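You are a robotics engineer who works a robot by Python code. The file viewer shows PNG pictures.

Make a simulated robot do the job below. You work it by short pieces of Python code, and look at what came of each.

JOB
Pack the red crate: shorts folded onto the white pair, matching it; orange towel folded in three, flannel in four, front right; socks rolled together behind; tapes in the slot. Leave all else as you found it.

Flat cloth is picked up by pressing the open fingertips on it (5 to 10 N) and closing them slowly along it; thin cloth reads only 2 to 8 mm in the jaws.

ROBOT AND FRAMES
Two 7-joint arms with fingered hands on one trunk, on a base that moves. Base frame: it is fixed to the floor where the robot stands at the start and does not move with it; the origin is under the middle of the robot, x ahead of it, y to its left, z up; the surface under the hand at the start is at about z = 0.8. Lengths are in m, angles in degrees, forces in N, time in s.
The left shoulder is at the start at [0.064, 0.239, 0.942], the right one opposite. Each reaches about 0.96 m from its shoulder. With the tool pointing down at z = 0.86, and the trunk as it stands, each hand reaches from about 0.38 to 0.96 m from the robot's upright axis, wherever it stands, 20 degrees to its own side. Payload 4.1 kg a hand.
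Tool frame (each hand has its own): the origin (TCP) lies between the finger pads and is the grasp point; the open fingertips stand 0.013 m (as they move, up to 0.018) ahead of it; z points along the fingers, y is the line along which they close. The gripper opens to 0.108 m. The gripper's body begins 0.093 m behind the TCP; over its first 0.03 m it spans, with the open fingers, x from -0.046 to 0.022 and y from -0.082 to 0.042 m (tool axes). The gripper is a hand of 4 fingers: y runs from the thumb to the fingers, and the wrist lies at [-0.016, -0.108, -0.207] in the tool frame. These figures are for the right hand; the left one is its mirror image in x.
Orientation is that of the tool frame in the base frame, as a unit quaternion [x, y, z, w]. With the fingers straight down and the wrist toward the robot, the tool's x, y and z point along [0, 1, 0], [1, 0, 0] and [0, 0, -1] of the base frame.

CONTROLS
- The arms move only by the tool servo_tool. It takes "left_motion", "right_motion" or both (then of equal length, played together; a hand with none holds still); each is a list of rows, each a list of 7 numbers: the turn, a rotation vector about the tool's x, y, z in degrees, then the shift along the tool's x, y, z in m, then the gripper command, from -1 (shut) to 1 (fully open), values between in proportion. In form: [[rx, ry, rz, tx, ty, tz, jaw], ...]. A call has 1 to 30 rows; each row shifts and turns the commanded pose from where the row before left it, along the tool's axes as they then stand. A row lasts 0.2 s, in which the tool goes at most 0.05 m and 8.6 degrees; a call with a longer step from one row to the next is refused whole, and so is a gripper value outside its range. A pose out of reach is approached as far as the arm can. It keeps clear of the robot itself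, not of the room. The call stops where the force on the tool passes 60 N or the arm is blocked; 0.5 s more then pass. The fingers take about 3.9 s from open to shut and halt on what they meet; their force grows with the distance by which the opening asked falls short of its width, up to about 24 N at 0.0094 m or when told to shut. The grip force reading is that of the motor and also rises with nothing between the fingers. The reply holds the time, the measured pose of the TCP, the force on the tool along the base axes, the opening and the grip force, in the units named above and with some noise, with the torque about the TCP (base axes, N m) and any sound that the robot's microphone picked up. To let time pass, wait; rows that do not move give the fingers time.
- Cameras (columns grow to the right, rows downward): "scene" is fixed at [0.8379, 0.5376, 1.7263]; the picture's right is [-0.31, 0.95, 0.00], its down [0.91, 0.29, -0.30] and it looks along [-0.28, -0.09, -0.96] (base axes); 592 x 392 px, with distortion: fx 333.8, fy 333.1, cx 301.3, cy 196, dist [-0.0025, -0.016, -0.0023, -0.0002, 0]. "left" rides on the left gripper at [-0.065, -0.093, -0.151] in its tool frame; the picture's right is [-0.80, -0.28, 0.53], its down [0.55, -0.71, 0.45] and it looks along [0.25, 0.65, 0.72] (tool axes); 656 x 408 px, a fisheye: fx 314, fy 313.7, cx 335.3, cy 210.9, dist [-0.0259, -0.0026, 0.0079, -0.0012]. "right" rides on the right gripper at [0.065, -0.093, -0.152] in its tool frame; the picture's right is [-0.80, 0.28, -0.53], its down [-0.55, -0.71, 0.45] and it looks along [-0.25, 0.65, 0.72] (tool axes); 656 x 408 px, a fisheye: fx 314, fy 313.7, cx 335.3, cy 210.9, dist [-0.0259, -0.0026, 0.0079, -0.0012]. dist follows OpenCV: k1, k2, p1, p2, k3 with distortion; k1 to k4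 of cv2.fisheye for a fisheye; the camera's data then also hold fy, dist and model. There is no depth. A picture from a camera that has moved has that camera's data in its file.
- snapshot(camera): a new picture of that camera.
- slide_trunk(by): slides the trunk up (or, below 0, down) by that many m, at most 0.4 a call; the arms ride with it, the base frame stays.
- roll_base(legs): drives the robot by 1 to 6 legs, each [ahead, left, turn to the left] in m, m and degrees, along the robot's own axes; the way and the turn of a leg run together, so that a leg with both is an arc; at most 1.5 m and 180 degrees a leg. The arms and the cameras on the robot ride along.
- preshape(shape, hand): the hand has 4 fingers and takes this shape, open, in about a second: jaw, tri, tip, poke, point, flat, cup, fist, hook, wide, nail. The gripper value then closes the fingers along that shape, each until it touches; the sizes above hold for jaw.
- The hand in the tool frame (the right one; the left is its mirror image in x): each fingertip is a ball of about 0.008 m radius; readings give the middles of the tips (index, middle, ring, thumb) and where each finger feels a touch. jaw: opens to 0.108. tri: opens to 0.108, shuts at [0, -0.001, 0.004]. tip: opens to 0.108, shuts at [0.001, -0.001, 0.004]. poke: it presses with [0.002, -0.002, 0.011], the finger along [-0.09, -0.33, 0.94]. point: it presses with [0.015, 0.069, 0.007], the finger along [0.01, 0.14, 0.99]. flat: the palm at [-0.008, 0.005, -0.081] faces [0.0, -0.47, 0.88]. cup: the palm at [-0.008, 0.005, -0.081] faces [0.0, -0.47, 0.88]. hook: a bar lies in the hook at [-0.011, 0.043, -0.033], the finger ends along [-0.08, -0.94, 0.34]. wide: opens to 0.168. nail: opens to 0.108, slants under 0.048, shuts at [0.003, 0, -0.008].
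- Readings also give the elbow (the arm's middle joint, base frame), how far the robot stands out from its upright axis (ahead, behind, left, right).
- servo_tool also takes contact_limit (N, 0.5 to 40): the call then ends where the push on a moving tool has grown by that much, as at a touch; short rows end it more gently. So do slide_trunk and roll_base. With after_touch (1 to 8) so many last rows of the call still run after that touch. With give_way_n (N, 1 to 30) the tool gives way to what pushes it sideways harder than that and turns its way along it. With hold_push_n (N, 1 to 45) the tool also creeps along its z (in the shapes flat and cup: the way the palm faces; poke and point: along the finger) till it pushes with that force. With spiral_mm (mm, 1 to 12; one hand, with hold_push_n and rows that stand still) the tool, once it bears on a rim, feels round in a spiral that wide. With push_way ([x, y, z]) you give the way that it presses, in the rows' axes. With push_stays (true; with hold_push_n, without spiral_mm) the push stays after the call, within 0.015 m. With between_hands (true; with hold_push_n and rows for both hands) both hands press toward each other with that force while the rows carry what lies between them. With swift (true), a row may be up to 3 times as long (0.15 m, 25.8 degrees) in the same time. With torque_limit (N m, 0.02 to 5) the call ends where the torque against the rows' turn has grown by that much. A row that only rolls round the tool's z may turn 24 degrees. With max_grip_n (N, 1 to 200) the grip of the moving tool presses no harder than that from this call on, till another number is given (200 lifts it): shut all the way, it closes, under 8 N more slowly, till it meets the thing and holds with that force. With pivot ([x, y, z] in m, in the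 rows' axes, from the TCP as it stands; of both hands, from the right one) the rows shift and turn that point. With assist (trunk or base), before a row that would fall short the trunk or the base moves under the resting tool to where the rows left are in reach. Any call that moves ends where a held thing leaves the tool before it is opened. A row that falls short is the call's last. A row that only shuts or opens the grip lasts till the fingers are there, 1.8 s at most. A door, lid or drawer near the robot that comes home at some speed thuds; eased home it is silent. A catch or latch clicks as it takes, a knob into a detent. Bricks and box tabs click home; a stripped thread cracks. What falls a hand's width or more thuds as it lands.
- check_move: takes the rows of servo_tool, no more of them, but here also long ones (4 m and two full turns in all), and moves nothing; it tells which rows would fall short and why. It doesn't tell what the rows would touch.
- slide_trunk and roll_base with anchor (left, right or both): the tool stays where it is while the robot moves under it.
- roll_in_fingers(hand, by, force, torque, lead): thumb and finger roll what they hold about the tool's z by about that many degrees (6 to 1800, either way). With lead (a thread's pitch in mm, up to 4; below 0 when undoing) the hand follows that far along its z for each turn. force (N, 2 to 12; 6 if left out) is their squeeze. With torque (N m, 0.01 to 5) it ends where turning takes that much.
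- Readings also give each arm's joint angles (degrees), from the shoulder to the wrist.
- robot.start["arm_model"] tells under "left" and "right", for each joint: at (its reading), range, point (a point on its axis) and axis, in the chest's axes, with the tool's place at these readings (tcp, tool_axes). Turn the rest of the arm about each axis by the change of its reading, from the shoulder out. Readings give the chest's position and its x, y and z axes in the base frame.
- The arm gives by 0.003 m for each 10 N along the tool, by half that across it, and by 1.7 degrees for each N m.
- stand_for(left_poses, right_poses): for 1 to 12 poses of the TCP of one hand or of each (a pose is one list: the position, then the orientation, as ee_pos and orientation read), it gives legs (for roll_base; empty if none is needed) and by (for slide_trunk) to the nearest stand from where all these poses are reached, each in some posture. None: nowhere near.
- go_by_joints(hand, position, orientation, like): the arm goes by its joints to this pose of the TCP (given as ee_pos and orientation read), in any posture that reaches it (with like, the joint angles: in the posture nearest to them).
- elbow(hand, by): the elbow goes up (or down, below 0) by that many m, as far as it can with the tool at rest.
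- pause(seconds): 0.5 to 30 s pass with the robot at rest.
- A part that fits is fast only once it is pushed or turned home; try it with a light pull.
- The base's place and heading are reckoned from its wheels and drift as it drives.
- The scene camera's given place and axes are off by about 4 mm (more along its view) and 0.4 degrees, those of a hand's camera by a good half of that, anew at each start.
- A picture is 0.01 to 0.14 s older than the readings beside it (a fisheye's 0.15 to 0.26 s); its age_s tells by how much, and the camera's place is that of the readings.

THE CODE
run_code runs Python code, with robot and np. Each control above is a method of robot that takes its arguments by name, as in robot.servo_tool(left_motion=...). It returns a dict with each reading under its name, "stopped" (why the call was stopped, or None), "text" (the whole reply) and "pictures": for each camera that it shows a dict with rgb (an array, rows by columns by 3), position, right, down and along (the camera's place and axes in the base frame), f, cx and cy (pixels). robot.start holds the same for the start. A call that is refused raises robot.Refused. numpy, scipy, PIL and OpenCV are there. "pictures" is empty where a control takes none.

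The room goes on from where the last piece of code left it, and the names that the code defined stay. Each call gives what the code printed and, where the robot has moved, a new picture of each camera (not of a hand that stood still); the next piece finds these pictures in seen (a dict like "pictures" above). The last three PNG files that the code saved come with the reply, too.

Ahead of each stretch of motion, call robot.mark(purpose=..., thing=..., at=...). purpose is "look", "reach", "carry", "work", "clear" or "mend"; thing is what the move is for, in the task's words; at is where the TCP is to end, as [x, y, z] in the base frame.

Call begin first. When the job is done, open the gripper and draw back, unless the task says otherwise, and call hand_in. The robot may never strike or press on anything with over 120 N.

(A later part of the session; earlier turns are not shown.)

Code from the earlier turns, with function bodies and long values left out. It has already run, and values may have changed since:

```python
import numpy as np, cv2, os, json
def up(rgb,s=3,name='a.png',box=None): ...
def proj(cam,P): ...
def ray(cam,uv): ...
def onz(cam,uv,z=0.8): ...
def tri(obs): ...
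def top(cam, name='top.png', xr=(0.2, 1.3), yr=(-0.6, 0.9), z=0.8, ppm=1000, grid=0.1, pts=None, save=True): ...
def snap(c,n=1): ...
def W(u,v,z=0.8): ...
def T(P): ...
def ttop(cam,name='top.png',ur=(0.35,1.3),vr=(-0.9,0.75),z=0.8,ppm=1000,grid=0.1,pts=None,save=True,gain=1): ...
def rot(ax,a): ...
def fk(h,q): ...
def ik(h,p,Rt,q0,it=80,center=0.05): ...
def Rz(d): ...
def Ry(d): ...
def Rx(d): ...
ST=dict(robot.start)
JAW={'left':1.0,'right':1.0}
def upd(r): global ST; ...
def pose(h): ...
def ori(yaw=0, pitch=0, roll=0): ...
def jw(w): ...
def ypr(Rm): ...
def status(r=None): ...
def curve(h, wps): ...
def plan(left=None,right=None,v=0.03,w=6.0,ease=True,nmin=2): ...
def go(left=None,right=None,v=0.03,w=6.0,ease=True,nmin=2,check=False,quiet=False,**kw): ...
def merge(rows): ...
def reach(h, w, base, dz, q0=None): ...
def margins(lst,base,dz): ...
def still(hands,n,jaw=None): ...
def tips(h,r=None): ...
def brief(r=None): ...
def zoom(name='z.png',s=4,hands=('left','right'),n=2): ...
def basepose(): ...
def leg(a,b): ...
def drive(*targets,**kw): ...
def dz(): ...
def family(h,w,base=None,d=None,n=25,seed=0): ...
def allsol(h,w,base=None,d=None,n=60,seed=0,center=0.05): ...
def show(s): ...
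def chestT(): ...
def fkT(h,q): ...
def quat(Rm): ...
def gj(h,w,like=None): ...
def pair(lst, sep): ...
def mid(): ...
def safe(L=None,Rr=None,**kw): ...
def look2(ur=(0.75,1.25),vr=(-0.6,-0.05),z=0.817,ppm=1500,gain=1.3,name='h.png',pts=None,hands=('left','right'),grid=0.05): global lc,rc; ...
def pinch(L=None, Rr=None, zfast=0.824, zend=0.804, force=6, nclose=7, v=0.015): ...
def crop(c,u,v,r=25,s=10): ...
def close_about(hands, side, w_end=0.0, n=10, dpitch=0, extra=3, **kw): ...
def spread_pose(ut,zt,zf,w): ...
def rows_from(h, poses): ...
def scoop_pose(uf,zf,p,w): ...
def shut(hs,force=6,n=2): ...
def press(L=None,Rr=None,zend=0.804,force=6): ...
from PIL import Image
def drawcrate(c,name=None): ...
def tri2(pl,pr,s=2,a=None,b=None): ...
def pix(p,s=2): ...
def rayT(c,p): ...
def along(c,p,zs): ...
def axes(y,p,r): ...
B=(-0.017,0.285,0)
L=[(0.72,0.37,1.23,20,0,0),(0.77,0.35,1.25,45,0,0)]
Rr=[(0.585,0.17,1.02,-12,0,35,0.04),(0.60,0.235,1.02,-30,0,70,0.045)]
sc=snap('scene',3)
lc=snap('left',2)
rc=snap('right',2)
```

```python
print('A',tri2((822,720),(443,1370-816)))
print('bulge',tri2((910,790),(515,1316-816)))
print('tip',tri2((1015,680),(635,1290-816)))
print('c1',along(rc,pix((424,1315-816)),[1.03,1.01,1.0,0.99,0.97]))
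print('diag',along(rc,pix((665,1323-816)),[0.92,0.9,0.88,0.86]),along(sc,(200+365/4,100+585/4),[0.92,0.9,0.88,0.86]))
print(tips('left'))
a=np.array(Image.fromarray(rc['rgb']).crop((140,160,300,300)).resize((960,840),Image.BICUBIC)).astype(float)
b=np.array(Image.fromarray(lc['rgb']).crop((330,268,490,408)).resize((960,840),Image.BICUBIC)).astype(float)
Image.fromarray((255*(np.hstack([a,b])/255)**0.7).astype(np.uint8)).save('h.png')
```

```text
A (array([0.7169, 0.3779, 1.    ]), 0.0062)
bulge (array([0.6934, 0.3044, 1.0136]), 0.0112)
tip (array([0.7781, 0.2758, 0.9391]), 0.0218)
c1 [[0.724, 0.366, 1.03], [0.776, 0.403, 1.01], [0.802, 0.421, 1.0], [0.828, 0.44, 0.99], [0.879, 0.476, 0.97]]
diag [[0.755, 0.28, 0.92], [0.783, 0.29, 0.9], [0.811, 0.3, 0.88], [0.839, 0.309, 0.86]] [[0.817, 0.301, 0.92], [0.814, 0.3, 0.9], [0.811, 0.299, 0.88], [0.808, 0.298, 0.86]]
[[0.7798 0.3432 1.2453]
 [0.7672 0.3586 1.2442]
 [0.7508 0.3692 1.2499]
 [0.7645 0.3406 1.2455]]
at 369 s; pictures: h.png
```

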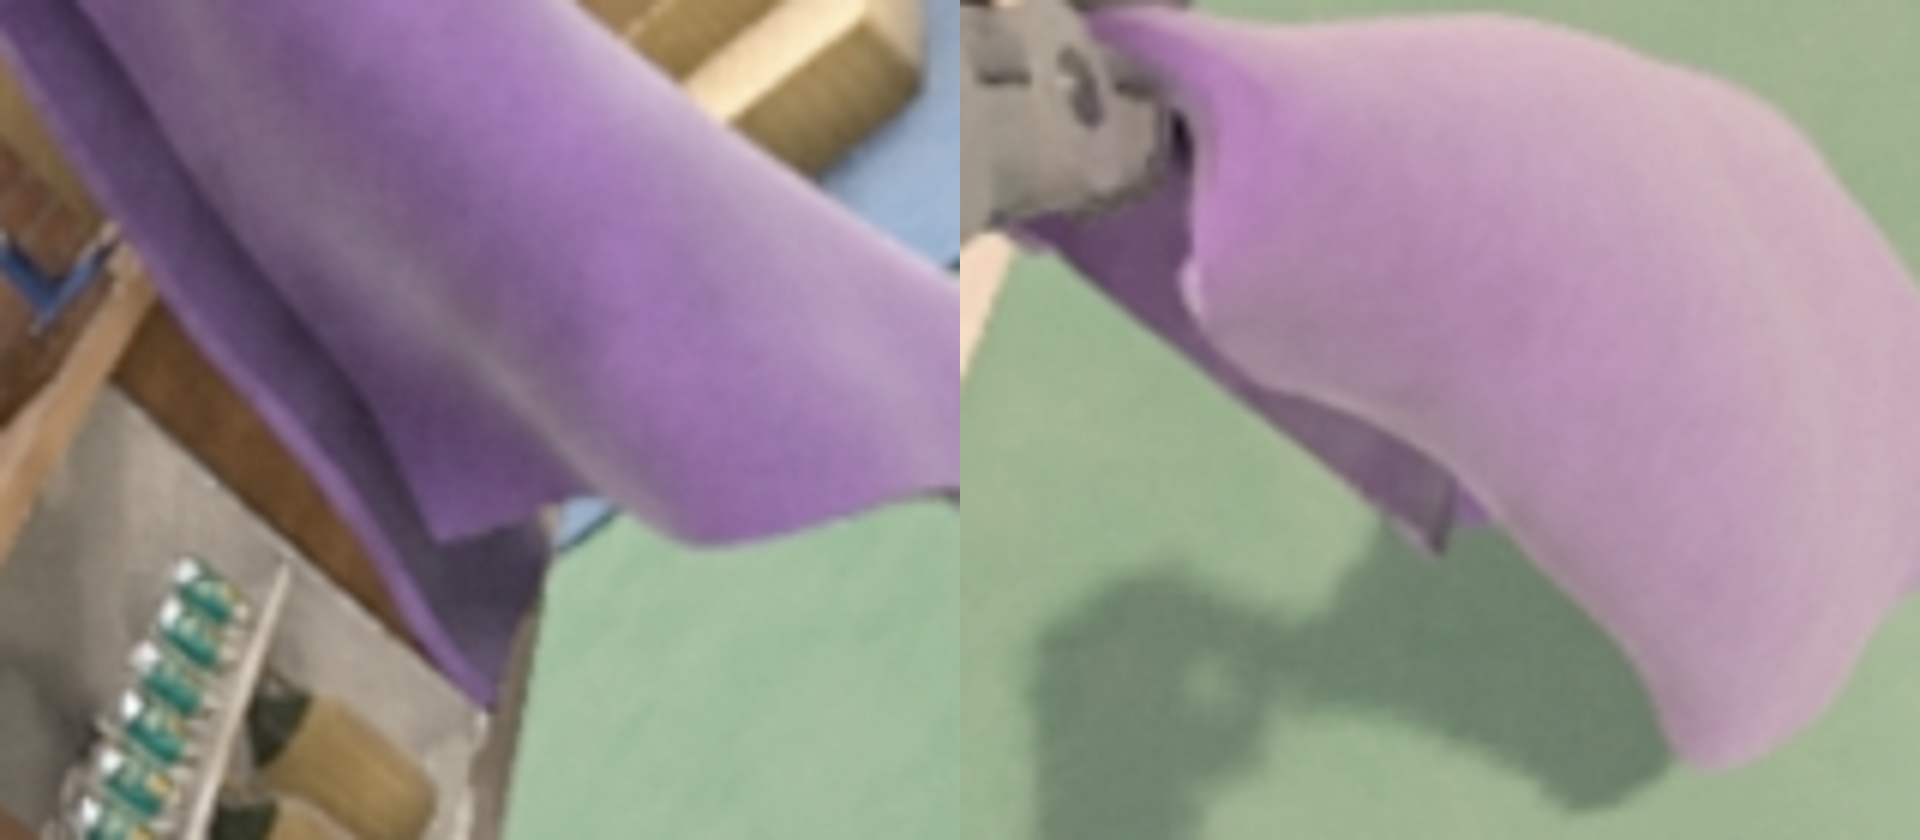

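```python
def tool(y,p,r):
    R=ori(y,p,r); M=R.as_matrix() if hasattr(R,'as_matrix') else np.array(R)
    return [T(M[:,i])-T(np.zeros(3)) for i in range(3)]
x,y,z=tool(-58,0,76)
A=np.array([0.709,0.343,1.0])
G=A+0.018*x+0.018*z-0.008*y
S=G-0.07*z
print(G,S,margins([('right',(*G,-58,0,76)),('right',(*S,-58,0,76)),('left',(0.77,0.34,1.25,70,0,0))],B,0.3))
safe([(0.77,0.34,1.25,70,0,0)],[(*S,-58,0,76,0.04)],v=0.02,w=5)
lc=snap('left',2); rc=snap('right',2)
up(np.vstack([lc['rgb'],rc['rgb']]),2,'h.png')
```

```text
[0.72326499 0.36134718 1.01311073] [0.66566496 0.32535469 1.03004526] [14, 17, 10]
left uvz [0.7713 0.3398 1.2505] ypr [70.2 -0.1  0.2] F [ 1.6  1.1 -0.6] open 0.0 grip 23.3 q [110, 11, -82, 33, 73, -111, 106]
right uvz [0.666  0.3263 1.0302] ypr [-58.2   0.4  76.2] F [ 0.5 -1.   2.9] open 0.0422 grip 0.0 q [29, 2, -46, 98, -46, -73, 144]
t 375.1 base [-0.017  0.285] -0.2 chest z 1.2388 stopped: None
at 375 s; pictures: scene, right, left, h.png
```

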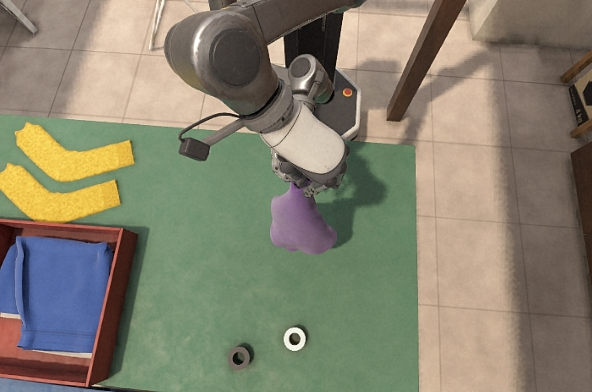

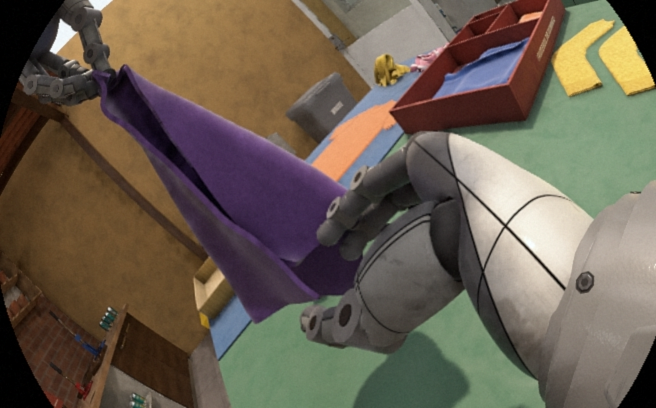

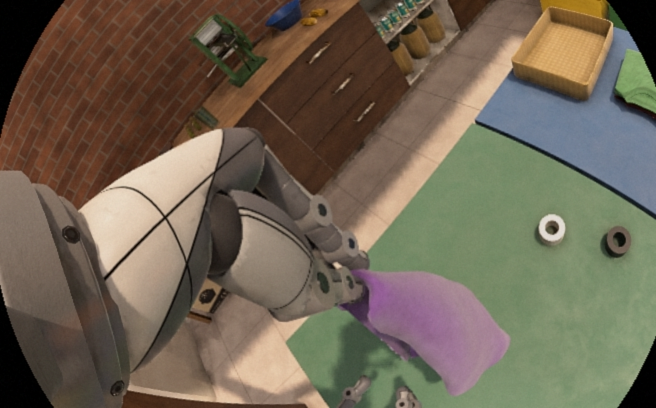

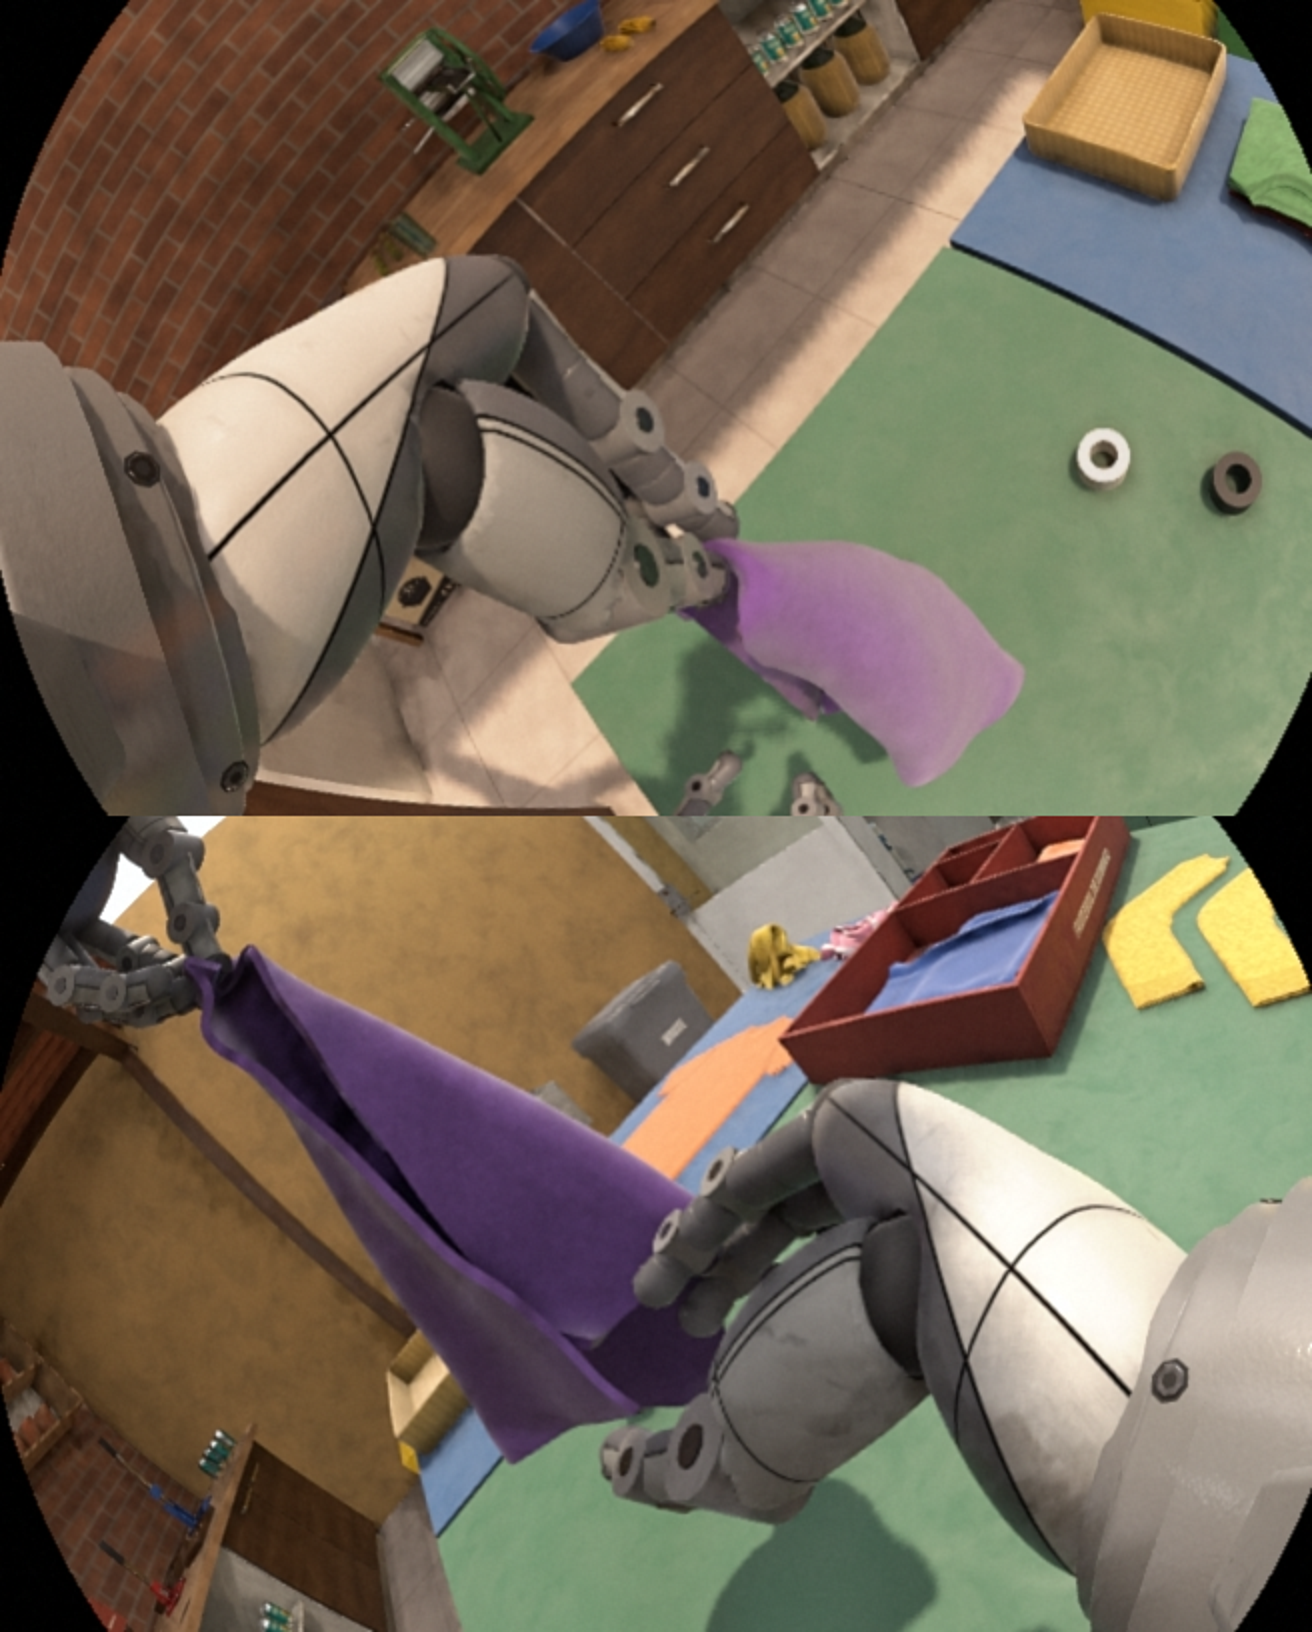

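```python
A,e=tri2((816,718),(637,594)); print(A,e)
print('edge2 mid',tri2((770,683),(500,478)))
print('corner1',tri2((835,710),(590,530)))
x,y,z=tool(-58,0,76)
P=T(np.array(ST['right_ee_pos']))
print('A in tool',[(round(float((A-P)@a),4)) for a in (x,y,z)])
print(tips('right'))
print(np.array(proj(lc,W(*tips('right')[0])))*2,np.array(proj(lc,W(*tips('right')[3])))*2)
a=np.array(Image.fromarray(rc['rgb']).crop((220,210,380,350)).resize((960,840),Image.BICUBIC)).astype(float)
b=np.array(Image.fromarray(lc['rgb']).crop((330,268,490,408)).resize((960,840),Image.BICUBIC)).astype(float)
Image.fromarray((255*(np.hstack([a,b])/255)**0.7).astype(np.uint8)).save('h.png')
```

```text
[0.7092 0.3447 0.9989] 0.0008
edge2 mid (array([0.7196, 0.3509, 1.0698]), 0.0157)
corner1 (array([0.7268, 0.3348, 1.0227]), 0.0047)
A in tool [-0.0191, 0.0073, 0.0526]
[[0.6856 0.3059 1.0389]
 [0.6821 0.3029 1.0196]
 [0.6757 0.298  1.0043]
 [0.6525 0.352  1.0277]]
[805.47337995 785.01954455] [730.78728873 766.06453669]
at 375 s; pictures: h.png
```

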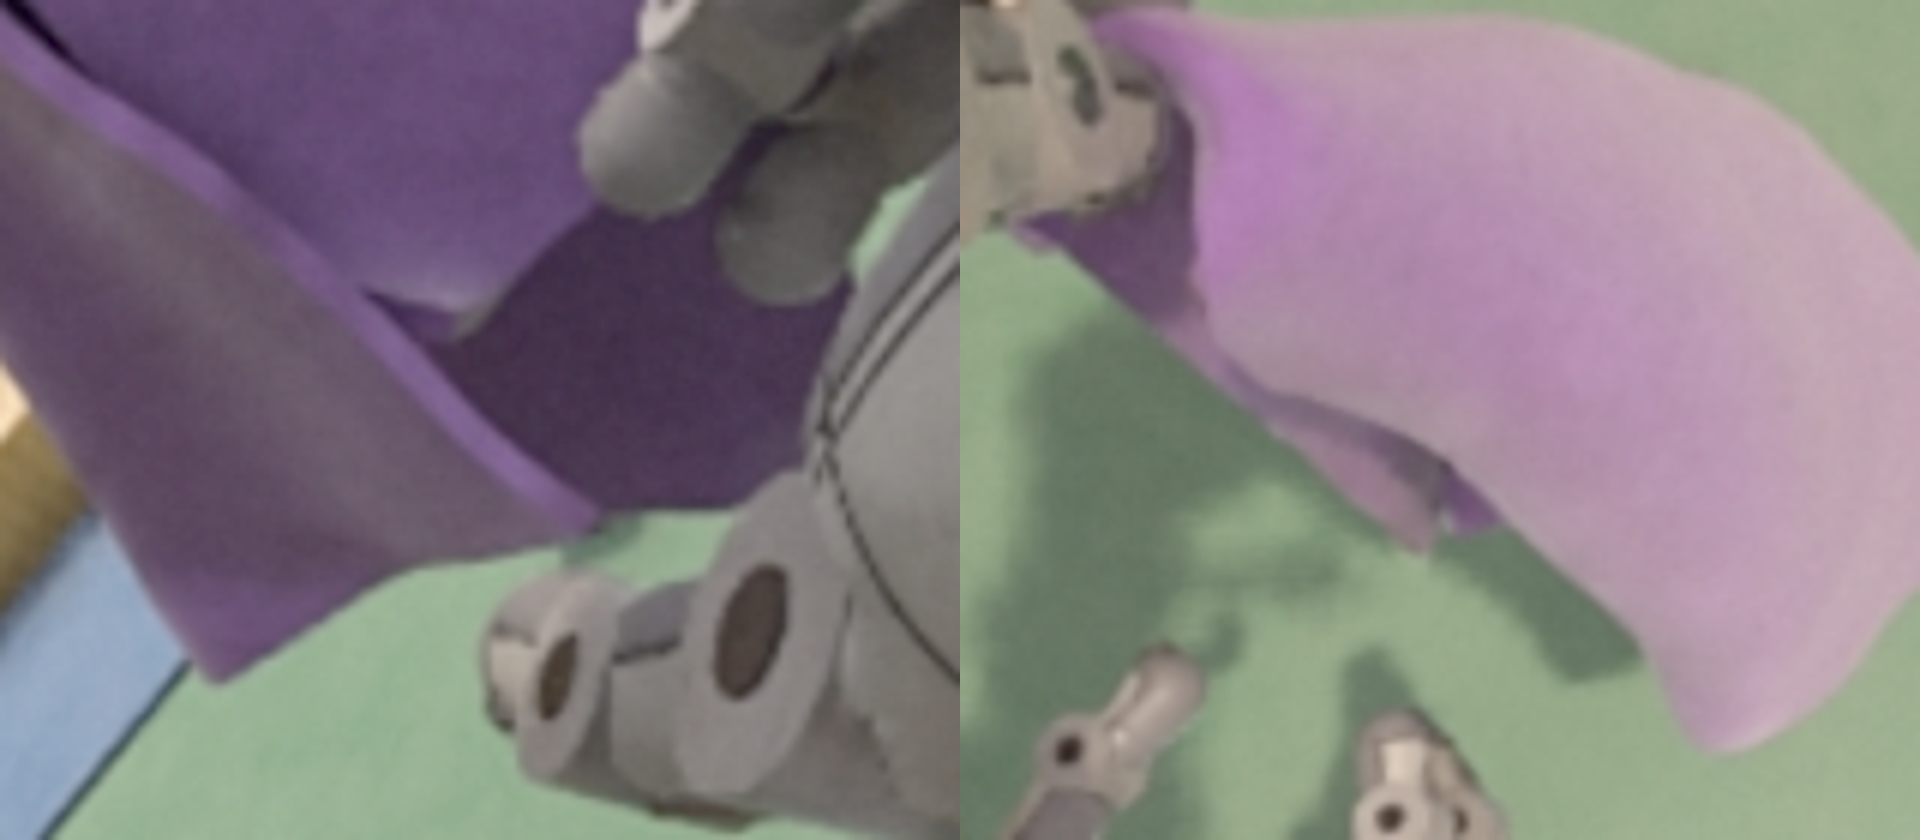

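```python
G=A+0.017*x+0.016*z-0.005*y
safe(None,[(*G,-58,0,76,0.032)],v=0.015)
lc=snap('left',2); rc=snap('right',2)
a=np.array(Image.fromarray(rc['rgb']).crop((250,190,410,330)).resize((960,840),Image.BICUBIC)).astype(float)
b=np.array(Image.fromarray(lc['rgb']).crop((330,268,490,408)).resize((960,840),Image.BICUBIC)).astype(float)
Image.fromarray((255*(np.hstack([a,b])/255)**0.7).astype(np.uint8)).save('h.png')
```

```text
left uvz [0.7714 0.3403 1.2509] ypr [70.2 -0.1  0.2] F [ 1.8  1.2 -0.5] open 0.0 grip 23.9 q [109, 11, -82, 33, 73, -111, 106]
right uvz [0.7232 0.3598 1.0108] ypr [-58.2  -0.3  75.9] F [ 0.6 -0.4  1.7] open 0.032 grip 0.1 q [35, -1, -45, 82, -46, -67, 151]
t 378.0 base [-0.017  0.285] -0.2 chest z 1.2393 stopped: None
at 378 s; pictures: scene, right, h.png
```

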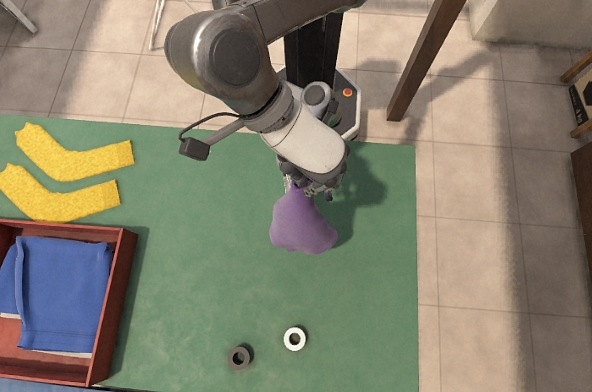

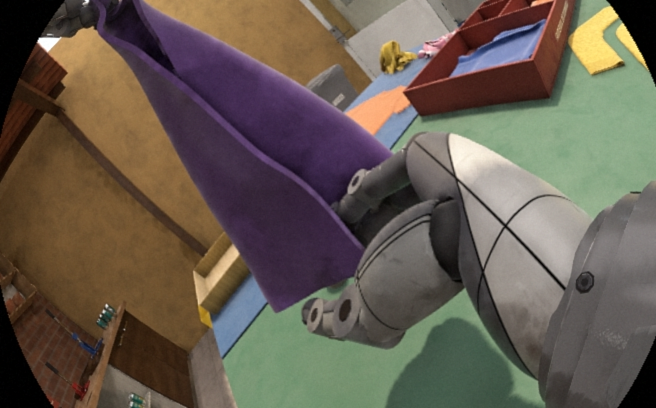

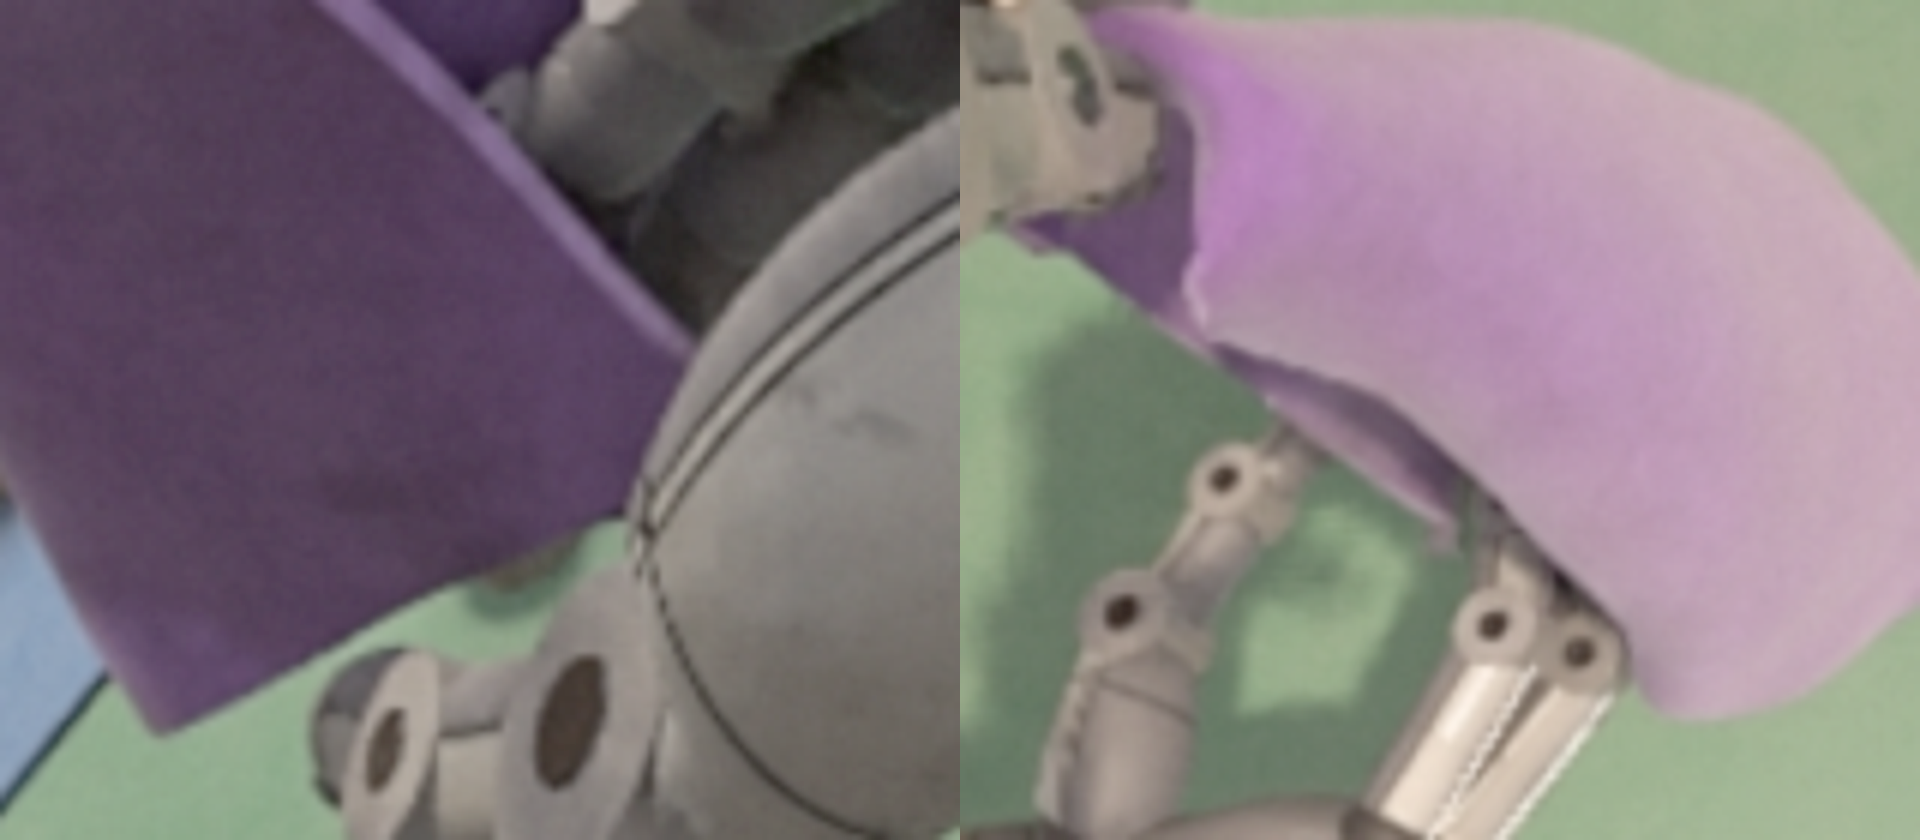

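```python
JAW['right']=-1 if isinstance(JAW,dict) else None
r=robot.servo_tool(right_motion=[[0,0,0,0,0,0,-1]]*2); upd(r); status()
robot.mark(purpose='work',thing='flannel',at=W(0.80,0.135,1.12).tolist())
def rel(Lp,az,el,d):
    a=np.radians(az);e=np.radians(el)
    return (Lp[0]+d*np.cos(e)*np.cos(a),Lp[1]+d*np.cos(e)*np.sin(a),Lp[2]-d*np.sin(e))
Ls=[(0.78,0.35,1.24,68),(0.79,0.36,1.225,65),(0.805,0.37,1.18,62),(0.82,0.375,1.12,60)]
Rs=[(-170,60,-58,58),(-148,32,-50,32),(-122,12,-30,12),(-97,0,-7,0)]
L=[(l[0],l[1],l[2],l[3],0,0) for l in Ls]
Rr=[(*rel(l,r_[0],r_[1],d),r_[2],0,r_[3]) for l,r_,d in zip(Ls,Rs,[0.238,0.236,0.236,0.238])]
print(np.round(Rr,3))
print(go(L,Rr,check=True)['text'][:600])
```

```text
left uvz [0.7714 0.3402 1.2505] ypr [70.2 -0.1  0.2] F [ 1.6  1.5 -1.4] open 0.0 grip 24.3 q [109, 11, -82, 33, 73, -111, 106]
right uvz [0.7232 0.3595 1.011 ] ypr [-58.2  -0.3  75.9] F [ 0.9 -0.7  2.5] open 0.0 grip 23.9 q [35, -1, -45, 82, -46, -67, 151]
t 381.2 base [-0.017  0.285] -0.2 chest z 1.2393 stopped: None
[[  0.663   0.329   1.034 -58.      0.     58.   ]
 [  0.62    0.254   1.1   -50.      0.     32.   ]
 [  0.683   0.174   1.131 -30.      0.     12.   ]
 [  0.791   0.139   1.12   -7.      0.      0.   ]]
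left hand would fall short: row 17 (row 17: the arm would meet the other arm; short by 0.008 m and 0.0 degrees; another posture of the arm reaches the last pose; with assist the robot looks for a place from which the rows are in reach)
right hand would fall short: row 17 (row 17: the arm would meet the other arm; short by 0.02 m and 4.0 degrees; another posture of the arm reaches the last pose; with assist the robot looks for a place from which the rows are in reach)
left fingertips at the last pose, as now bent (base frame): [[0.724, 0.548, 1.116], [0.704, 0.556, 1.115], [0.686, 0.558, 1.12],
at 381 s; pictures: scene, right
```

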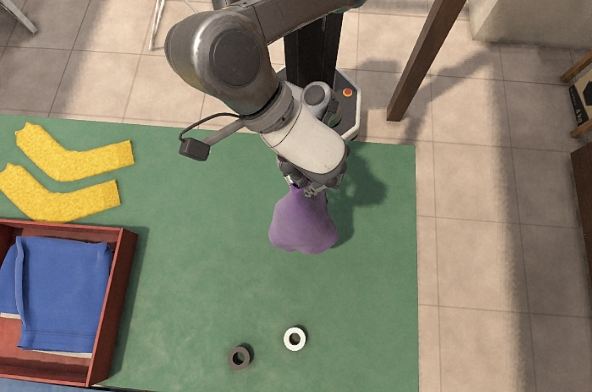

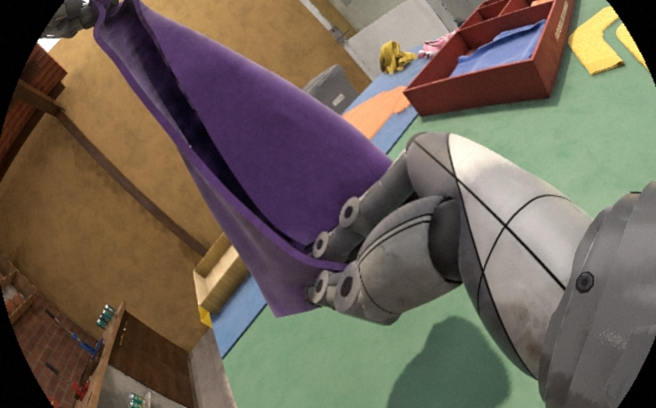

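```python
for lp,rr in [(-15,20),(-20,30),(-28,35)]:
    Ls=[(0.78,0.35,1.24,68,lp*0.25),(0.79,0.37,1.225,64,lp*0.6),(0.80,0.385,1.18,60,lp*0.9),(0.81,0.39,1.12,58,lp)]
    Rs=[(-170,60,-58,62),(-148,32,-48,(62+rr)/2),(-122,12,-28,rr+4),(-97,0,-7,rr)]
    L=[(l[0],l[1],l[2],l[3],l[4],0) for l in Ls]
    Rr=[(*rel(l,r_[0],r_[1],d),r_[2],0,r_[3]) for l,r_,d in zip(Ls,Rs,[0.238,0.236,0.236,0.238])]
    print(lp,rr,go(L,Rr,check=True)['text'][:330])
    print(margins([('left',w) for w in L]+[('right',w) for w in Rr]+[('left',(0.56,0.39,0.83,58,lp,0)),('right',(0.55,0.15,0.83,-3,0,rr*0.5))],B,0.3))
```

```text
-15 20 every row is in reach
left fingertips at the last pose, as now bent (base frame): [[0.71, 0.559, 1.115], [0.69, 0.567, 1.114], [0.673, 0.571, 1.119], [0.696, 0.551, 1.119]]
right fingertips at the last pose, as now bent (base frame): [[0.729, 0.337, 1.119], [0.731, 0.321, 1.113], [0.73, 0.301, 1.11], [0.716, 0.327, 1.117]]
[12, 16, 20, 24, 17, 11, 27, 51, 20, 24]
-20 30 every row is in reach
left fingertips at the last pose, as now bent (base frame): [[0.71, 0.559, 1.115], [0.69, 0.566, 1.114], [0.673, 0.571, 1.119], [0.696, 0.551, 1.119]]
right fingertips at the last pose, as now bent (base frame): [[0.729, 0.337, 1.121], [0.731, 0.322, 1.112], [0.73, 0.303, 1.106], [0.716, 0.327, 1.117]]
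[12, 15, 19, 23, 17, 7, 25, 52, 24, 24]
-28 35 left hand would fall short: row 11 (row 11: the arm is stretched; short by 0.014 m and 2.0 degrees; the last pose is in reach with the trunk moved by 0.1 m; with assist the robot looks for a place from which the rows are in reach)
left fingertips at the last pose, as now bent (base frame): [[0.71, 0.558, 1.115], [0.69, 0.566, 1.
[12, -3, -11, -17, 17, 12, 24, 52, 30, 25]
at 386 s; pictures: scene
```

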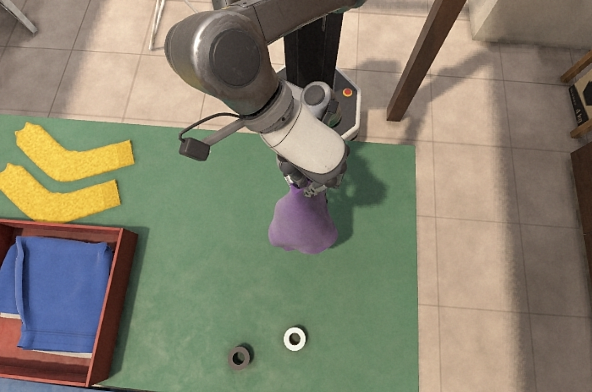

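```python
lp,rr=-15,20
Ls=[(0.78,0.35,1.24,68,lp*0.25),(0.79,0.37,1.225,64,lp*0.6),(0.80,0.385,1.18,60,lp*0.9),(0.81,0.39,1.12,58,lp)]
Rs=[(-170,60,-58,62),(-148,32,-48,(62+rr)/2),(-122,12,-28,rr+4),(-97,0,-7,rr)]
L=[(l[0],l[1],l[2],l[3],l[4],0) for l in Ls]
Rr=[(*rel(l,r_[0],r_[1],d),r_[2],0,r_[3]) for l,r_,d in zip(Ls,Rs,[0.238,0.236,0.236,0.238])]
safe(L,Rr,v=0.03,w=6)
sc=snap('scene',3); lc=snap('left',2); rc=snap('right',2)
up(np.vstack([lc['rgb'],rc['rgb']]),2,'h.png')
up(sc['rgb'],4,'s.png',(160,120,400,320))
```

```text
left uvz [0.8076 0.3902 1.1197] ypr [ 57.9 -14.9   0. ] F [ 3.1 -1.   0.3] open 0.0 grip 24.1 q [96, 22, -76, 46, 75, -96, 99]
right uvz [0.7824 0.1539 1.1207] ypr [-6.7  0.2 20. ] F [0.5 1.5 1.7] open 0.0 grip 24.6 q [59, 17, -11, 86, 27, -95, 44]
t 390.2 base [-0.017  0.285] -0.2 chest z 1.2387 stopped: None
at 391 s; pictures: scene, right, left, h.png, s.png
```

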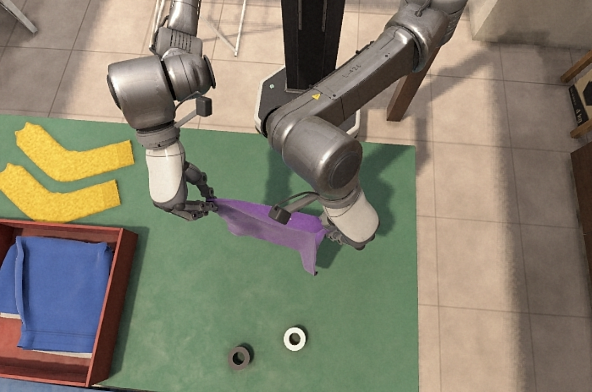

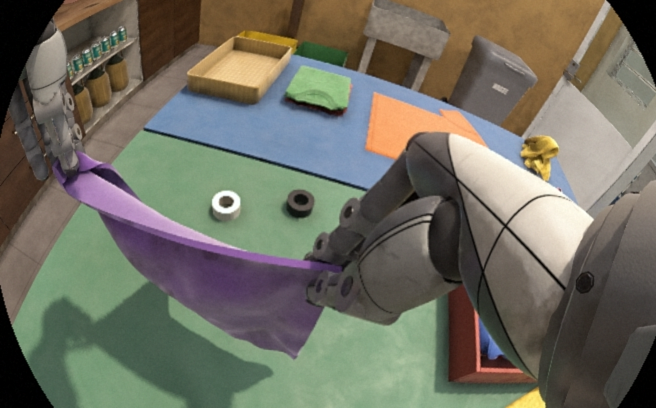

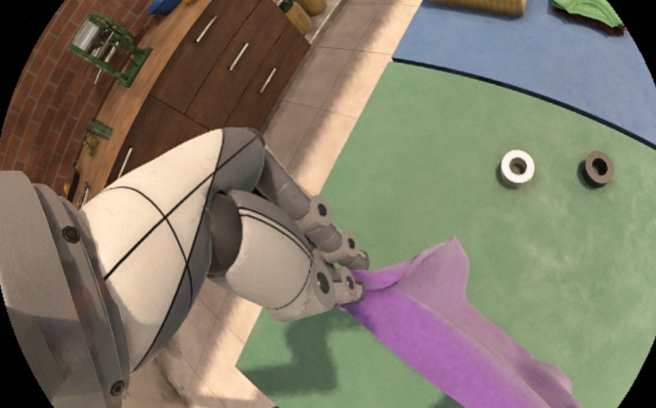

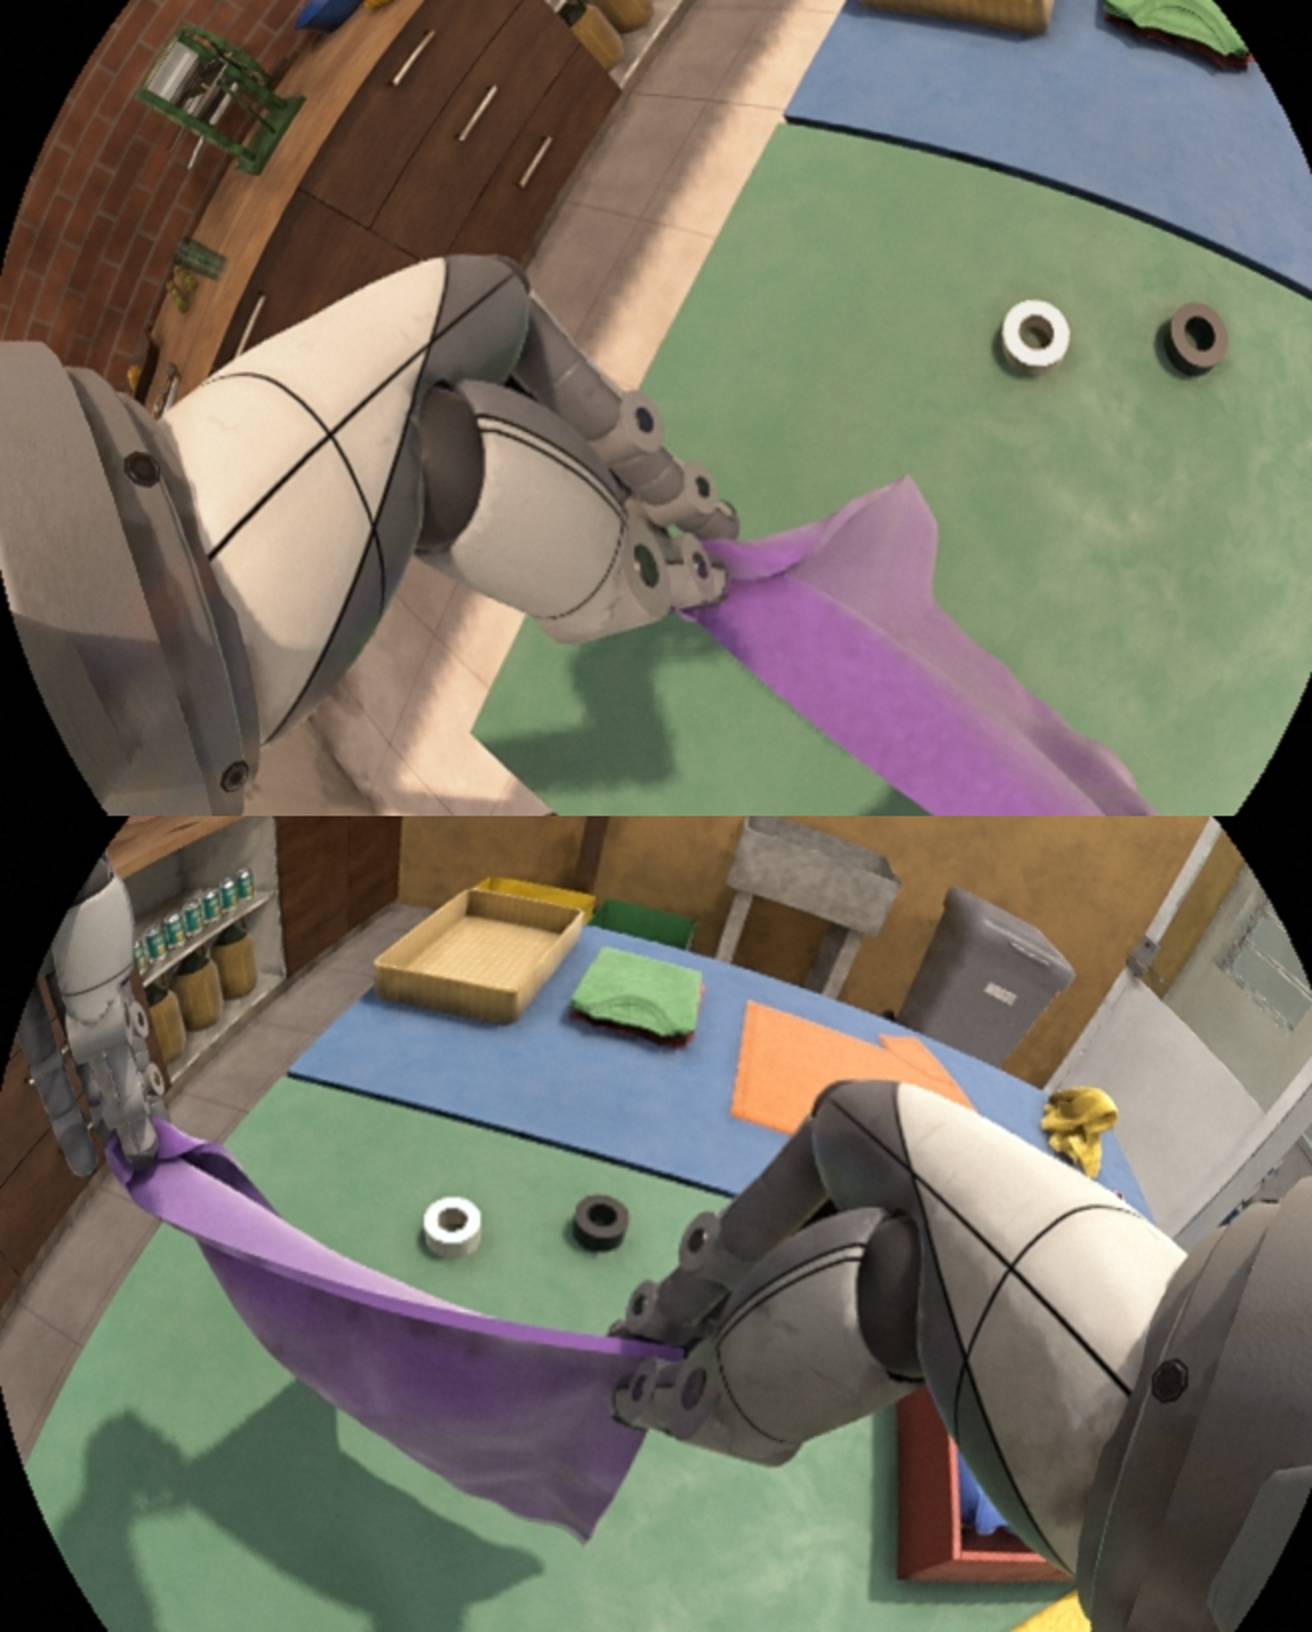

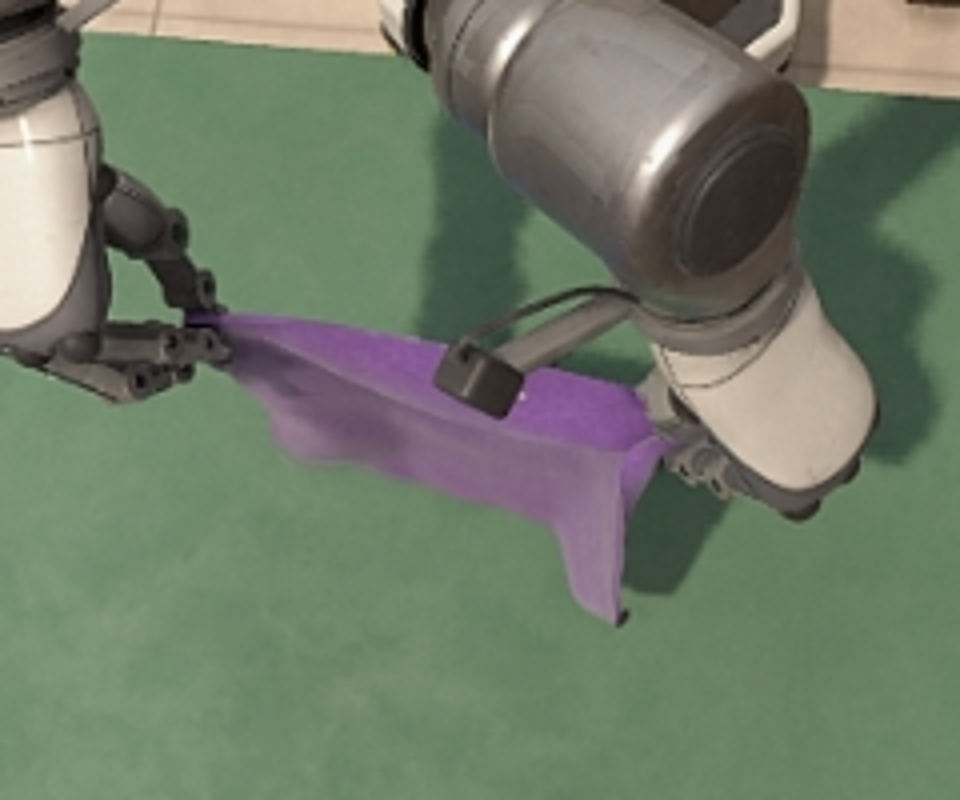

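```python
robot.mark(purpose='work',thing='flannel',at=W(0.555,0.345,0.826).tolist())
L=[(0.80,0.39,1.075,60,-15,0),(0.72,0.375,0.985,64,-15,0),(0.63,0.358,0.89,66,-15,0),(0.575,0.345,0.84,66,-15,0),(0.555,0.342,0.826,66,-15,0)]
Rr=[(0.779,0.152,1.075,-6,0,20),(0.704,0.136,0.985,-4,0,20),(0.621,0.118,0.89,-2,0,20),(0.572,0.104,0.84,0,0,19),(0.553,0.101,0.828,0,0,18)]
c=go(L,Rr,check=True); print(c['text'][:400])
if c['text'].startswith('every'):
    go(L,Rr,v=0.028)
    sc=snap('scene',3)
    ttop(sc,'s.png',ur=(0.45,0.92),vr=(0.0,0.47),z=0.804,ppm=1800,grid=0.05)
    look2((0.45,0.92),(0.0,0.47),z=0.804,ppm=1700)
```

```text
every row is in reach
left fingertips at the last pose, as now bent (base frame): [[0.474, 0.456, 0.822], [0.454, 0.461, 0.82], [0.437, 0.463, 0.826], [0.463, 0.446, 0.825]]
right fingertips at the last pose, as now bent (base frame): [[0.516, 0.234, 0.826], [0.519, 0.218, 0.821], [0.521, 0.197, 0.819], [0.504, 0.222, 0.825]]
left uvz [0.5535 0.3423 0.8259] ypr [ 65.6 -14.9  -0.3] F [ 2.9 -2.9  0.6] open 0.0 grip 24.2 q [67, 31, -86, 106, 59, -97, 157]
right uvz [0.5517 0.1009 0.8285] ypr [-0.  -0.  17.9] F [0.8 2.4 2.2] open 0.0 grip 24.3 q [8, 18, -17, 119, 18, -79, 34]
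t 394.7 base [-0.017  0.285] -0.2 chest z 1.2397 stopped: None
at 396 s; pictures: scene, right, left, s.png, h.png
```

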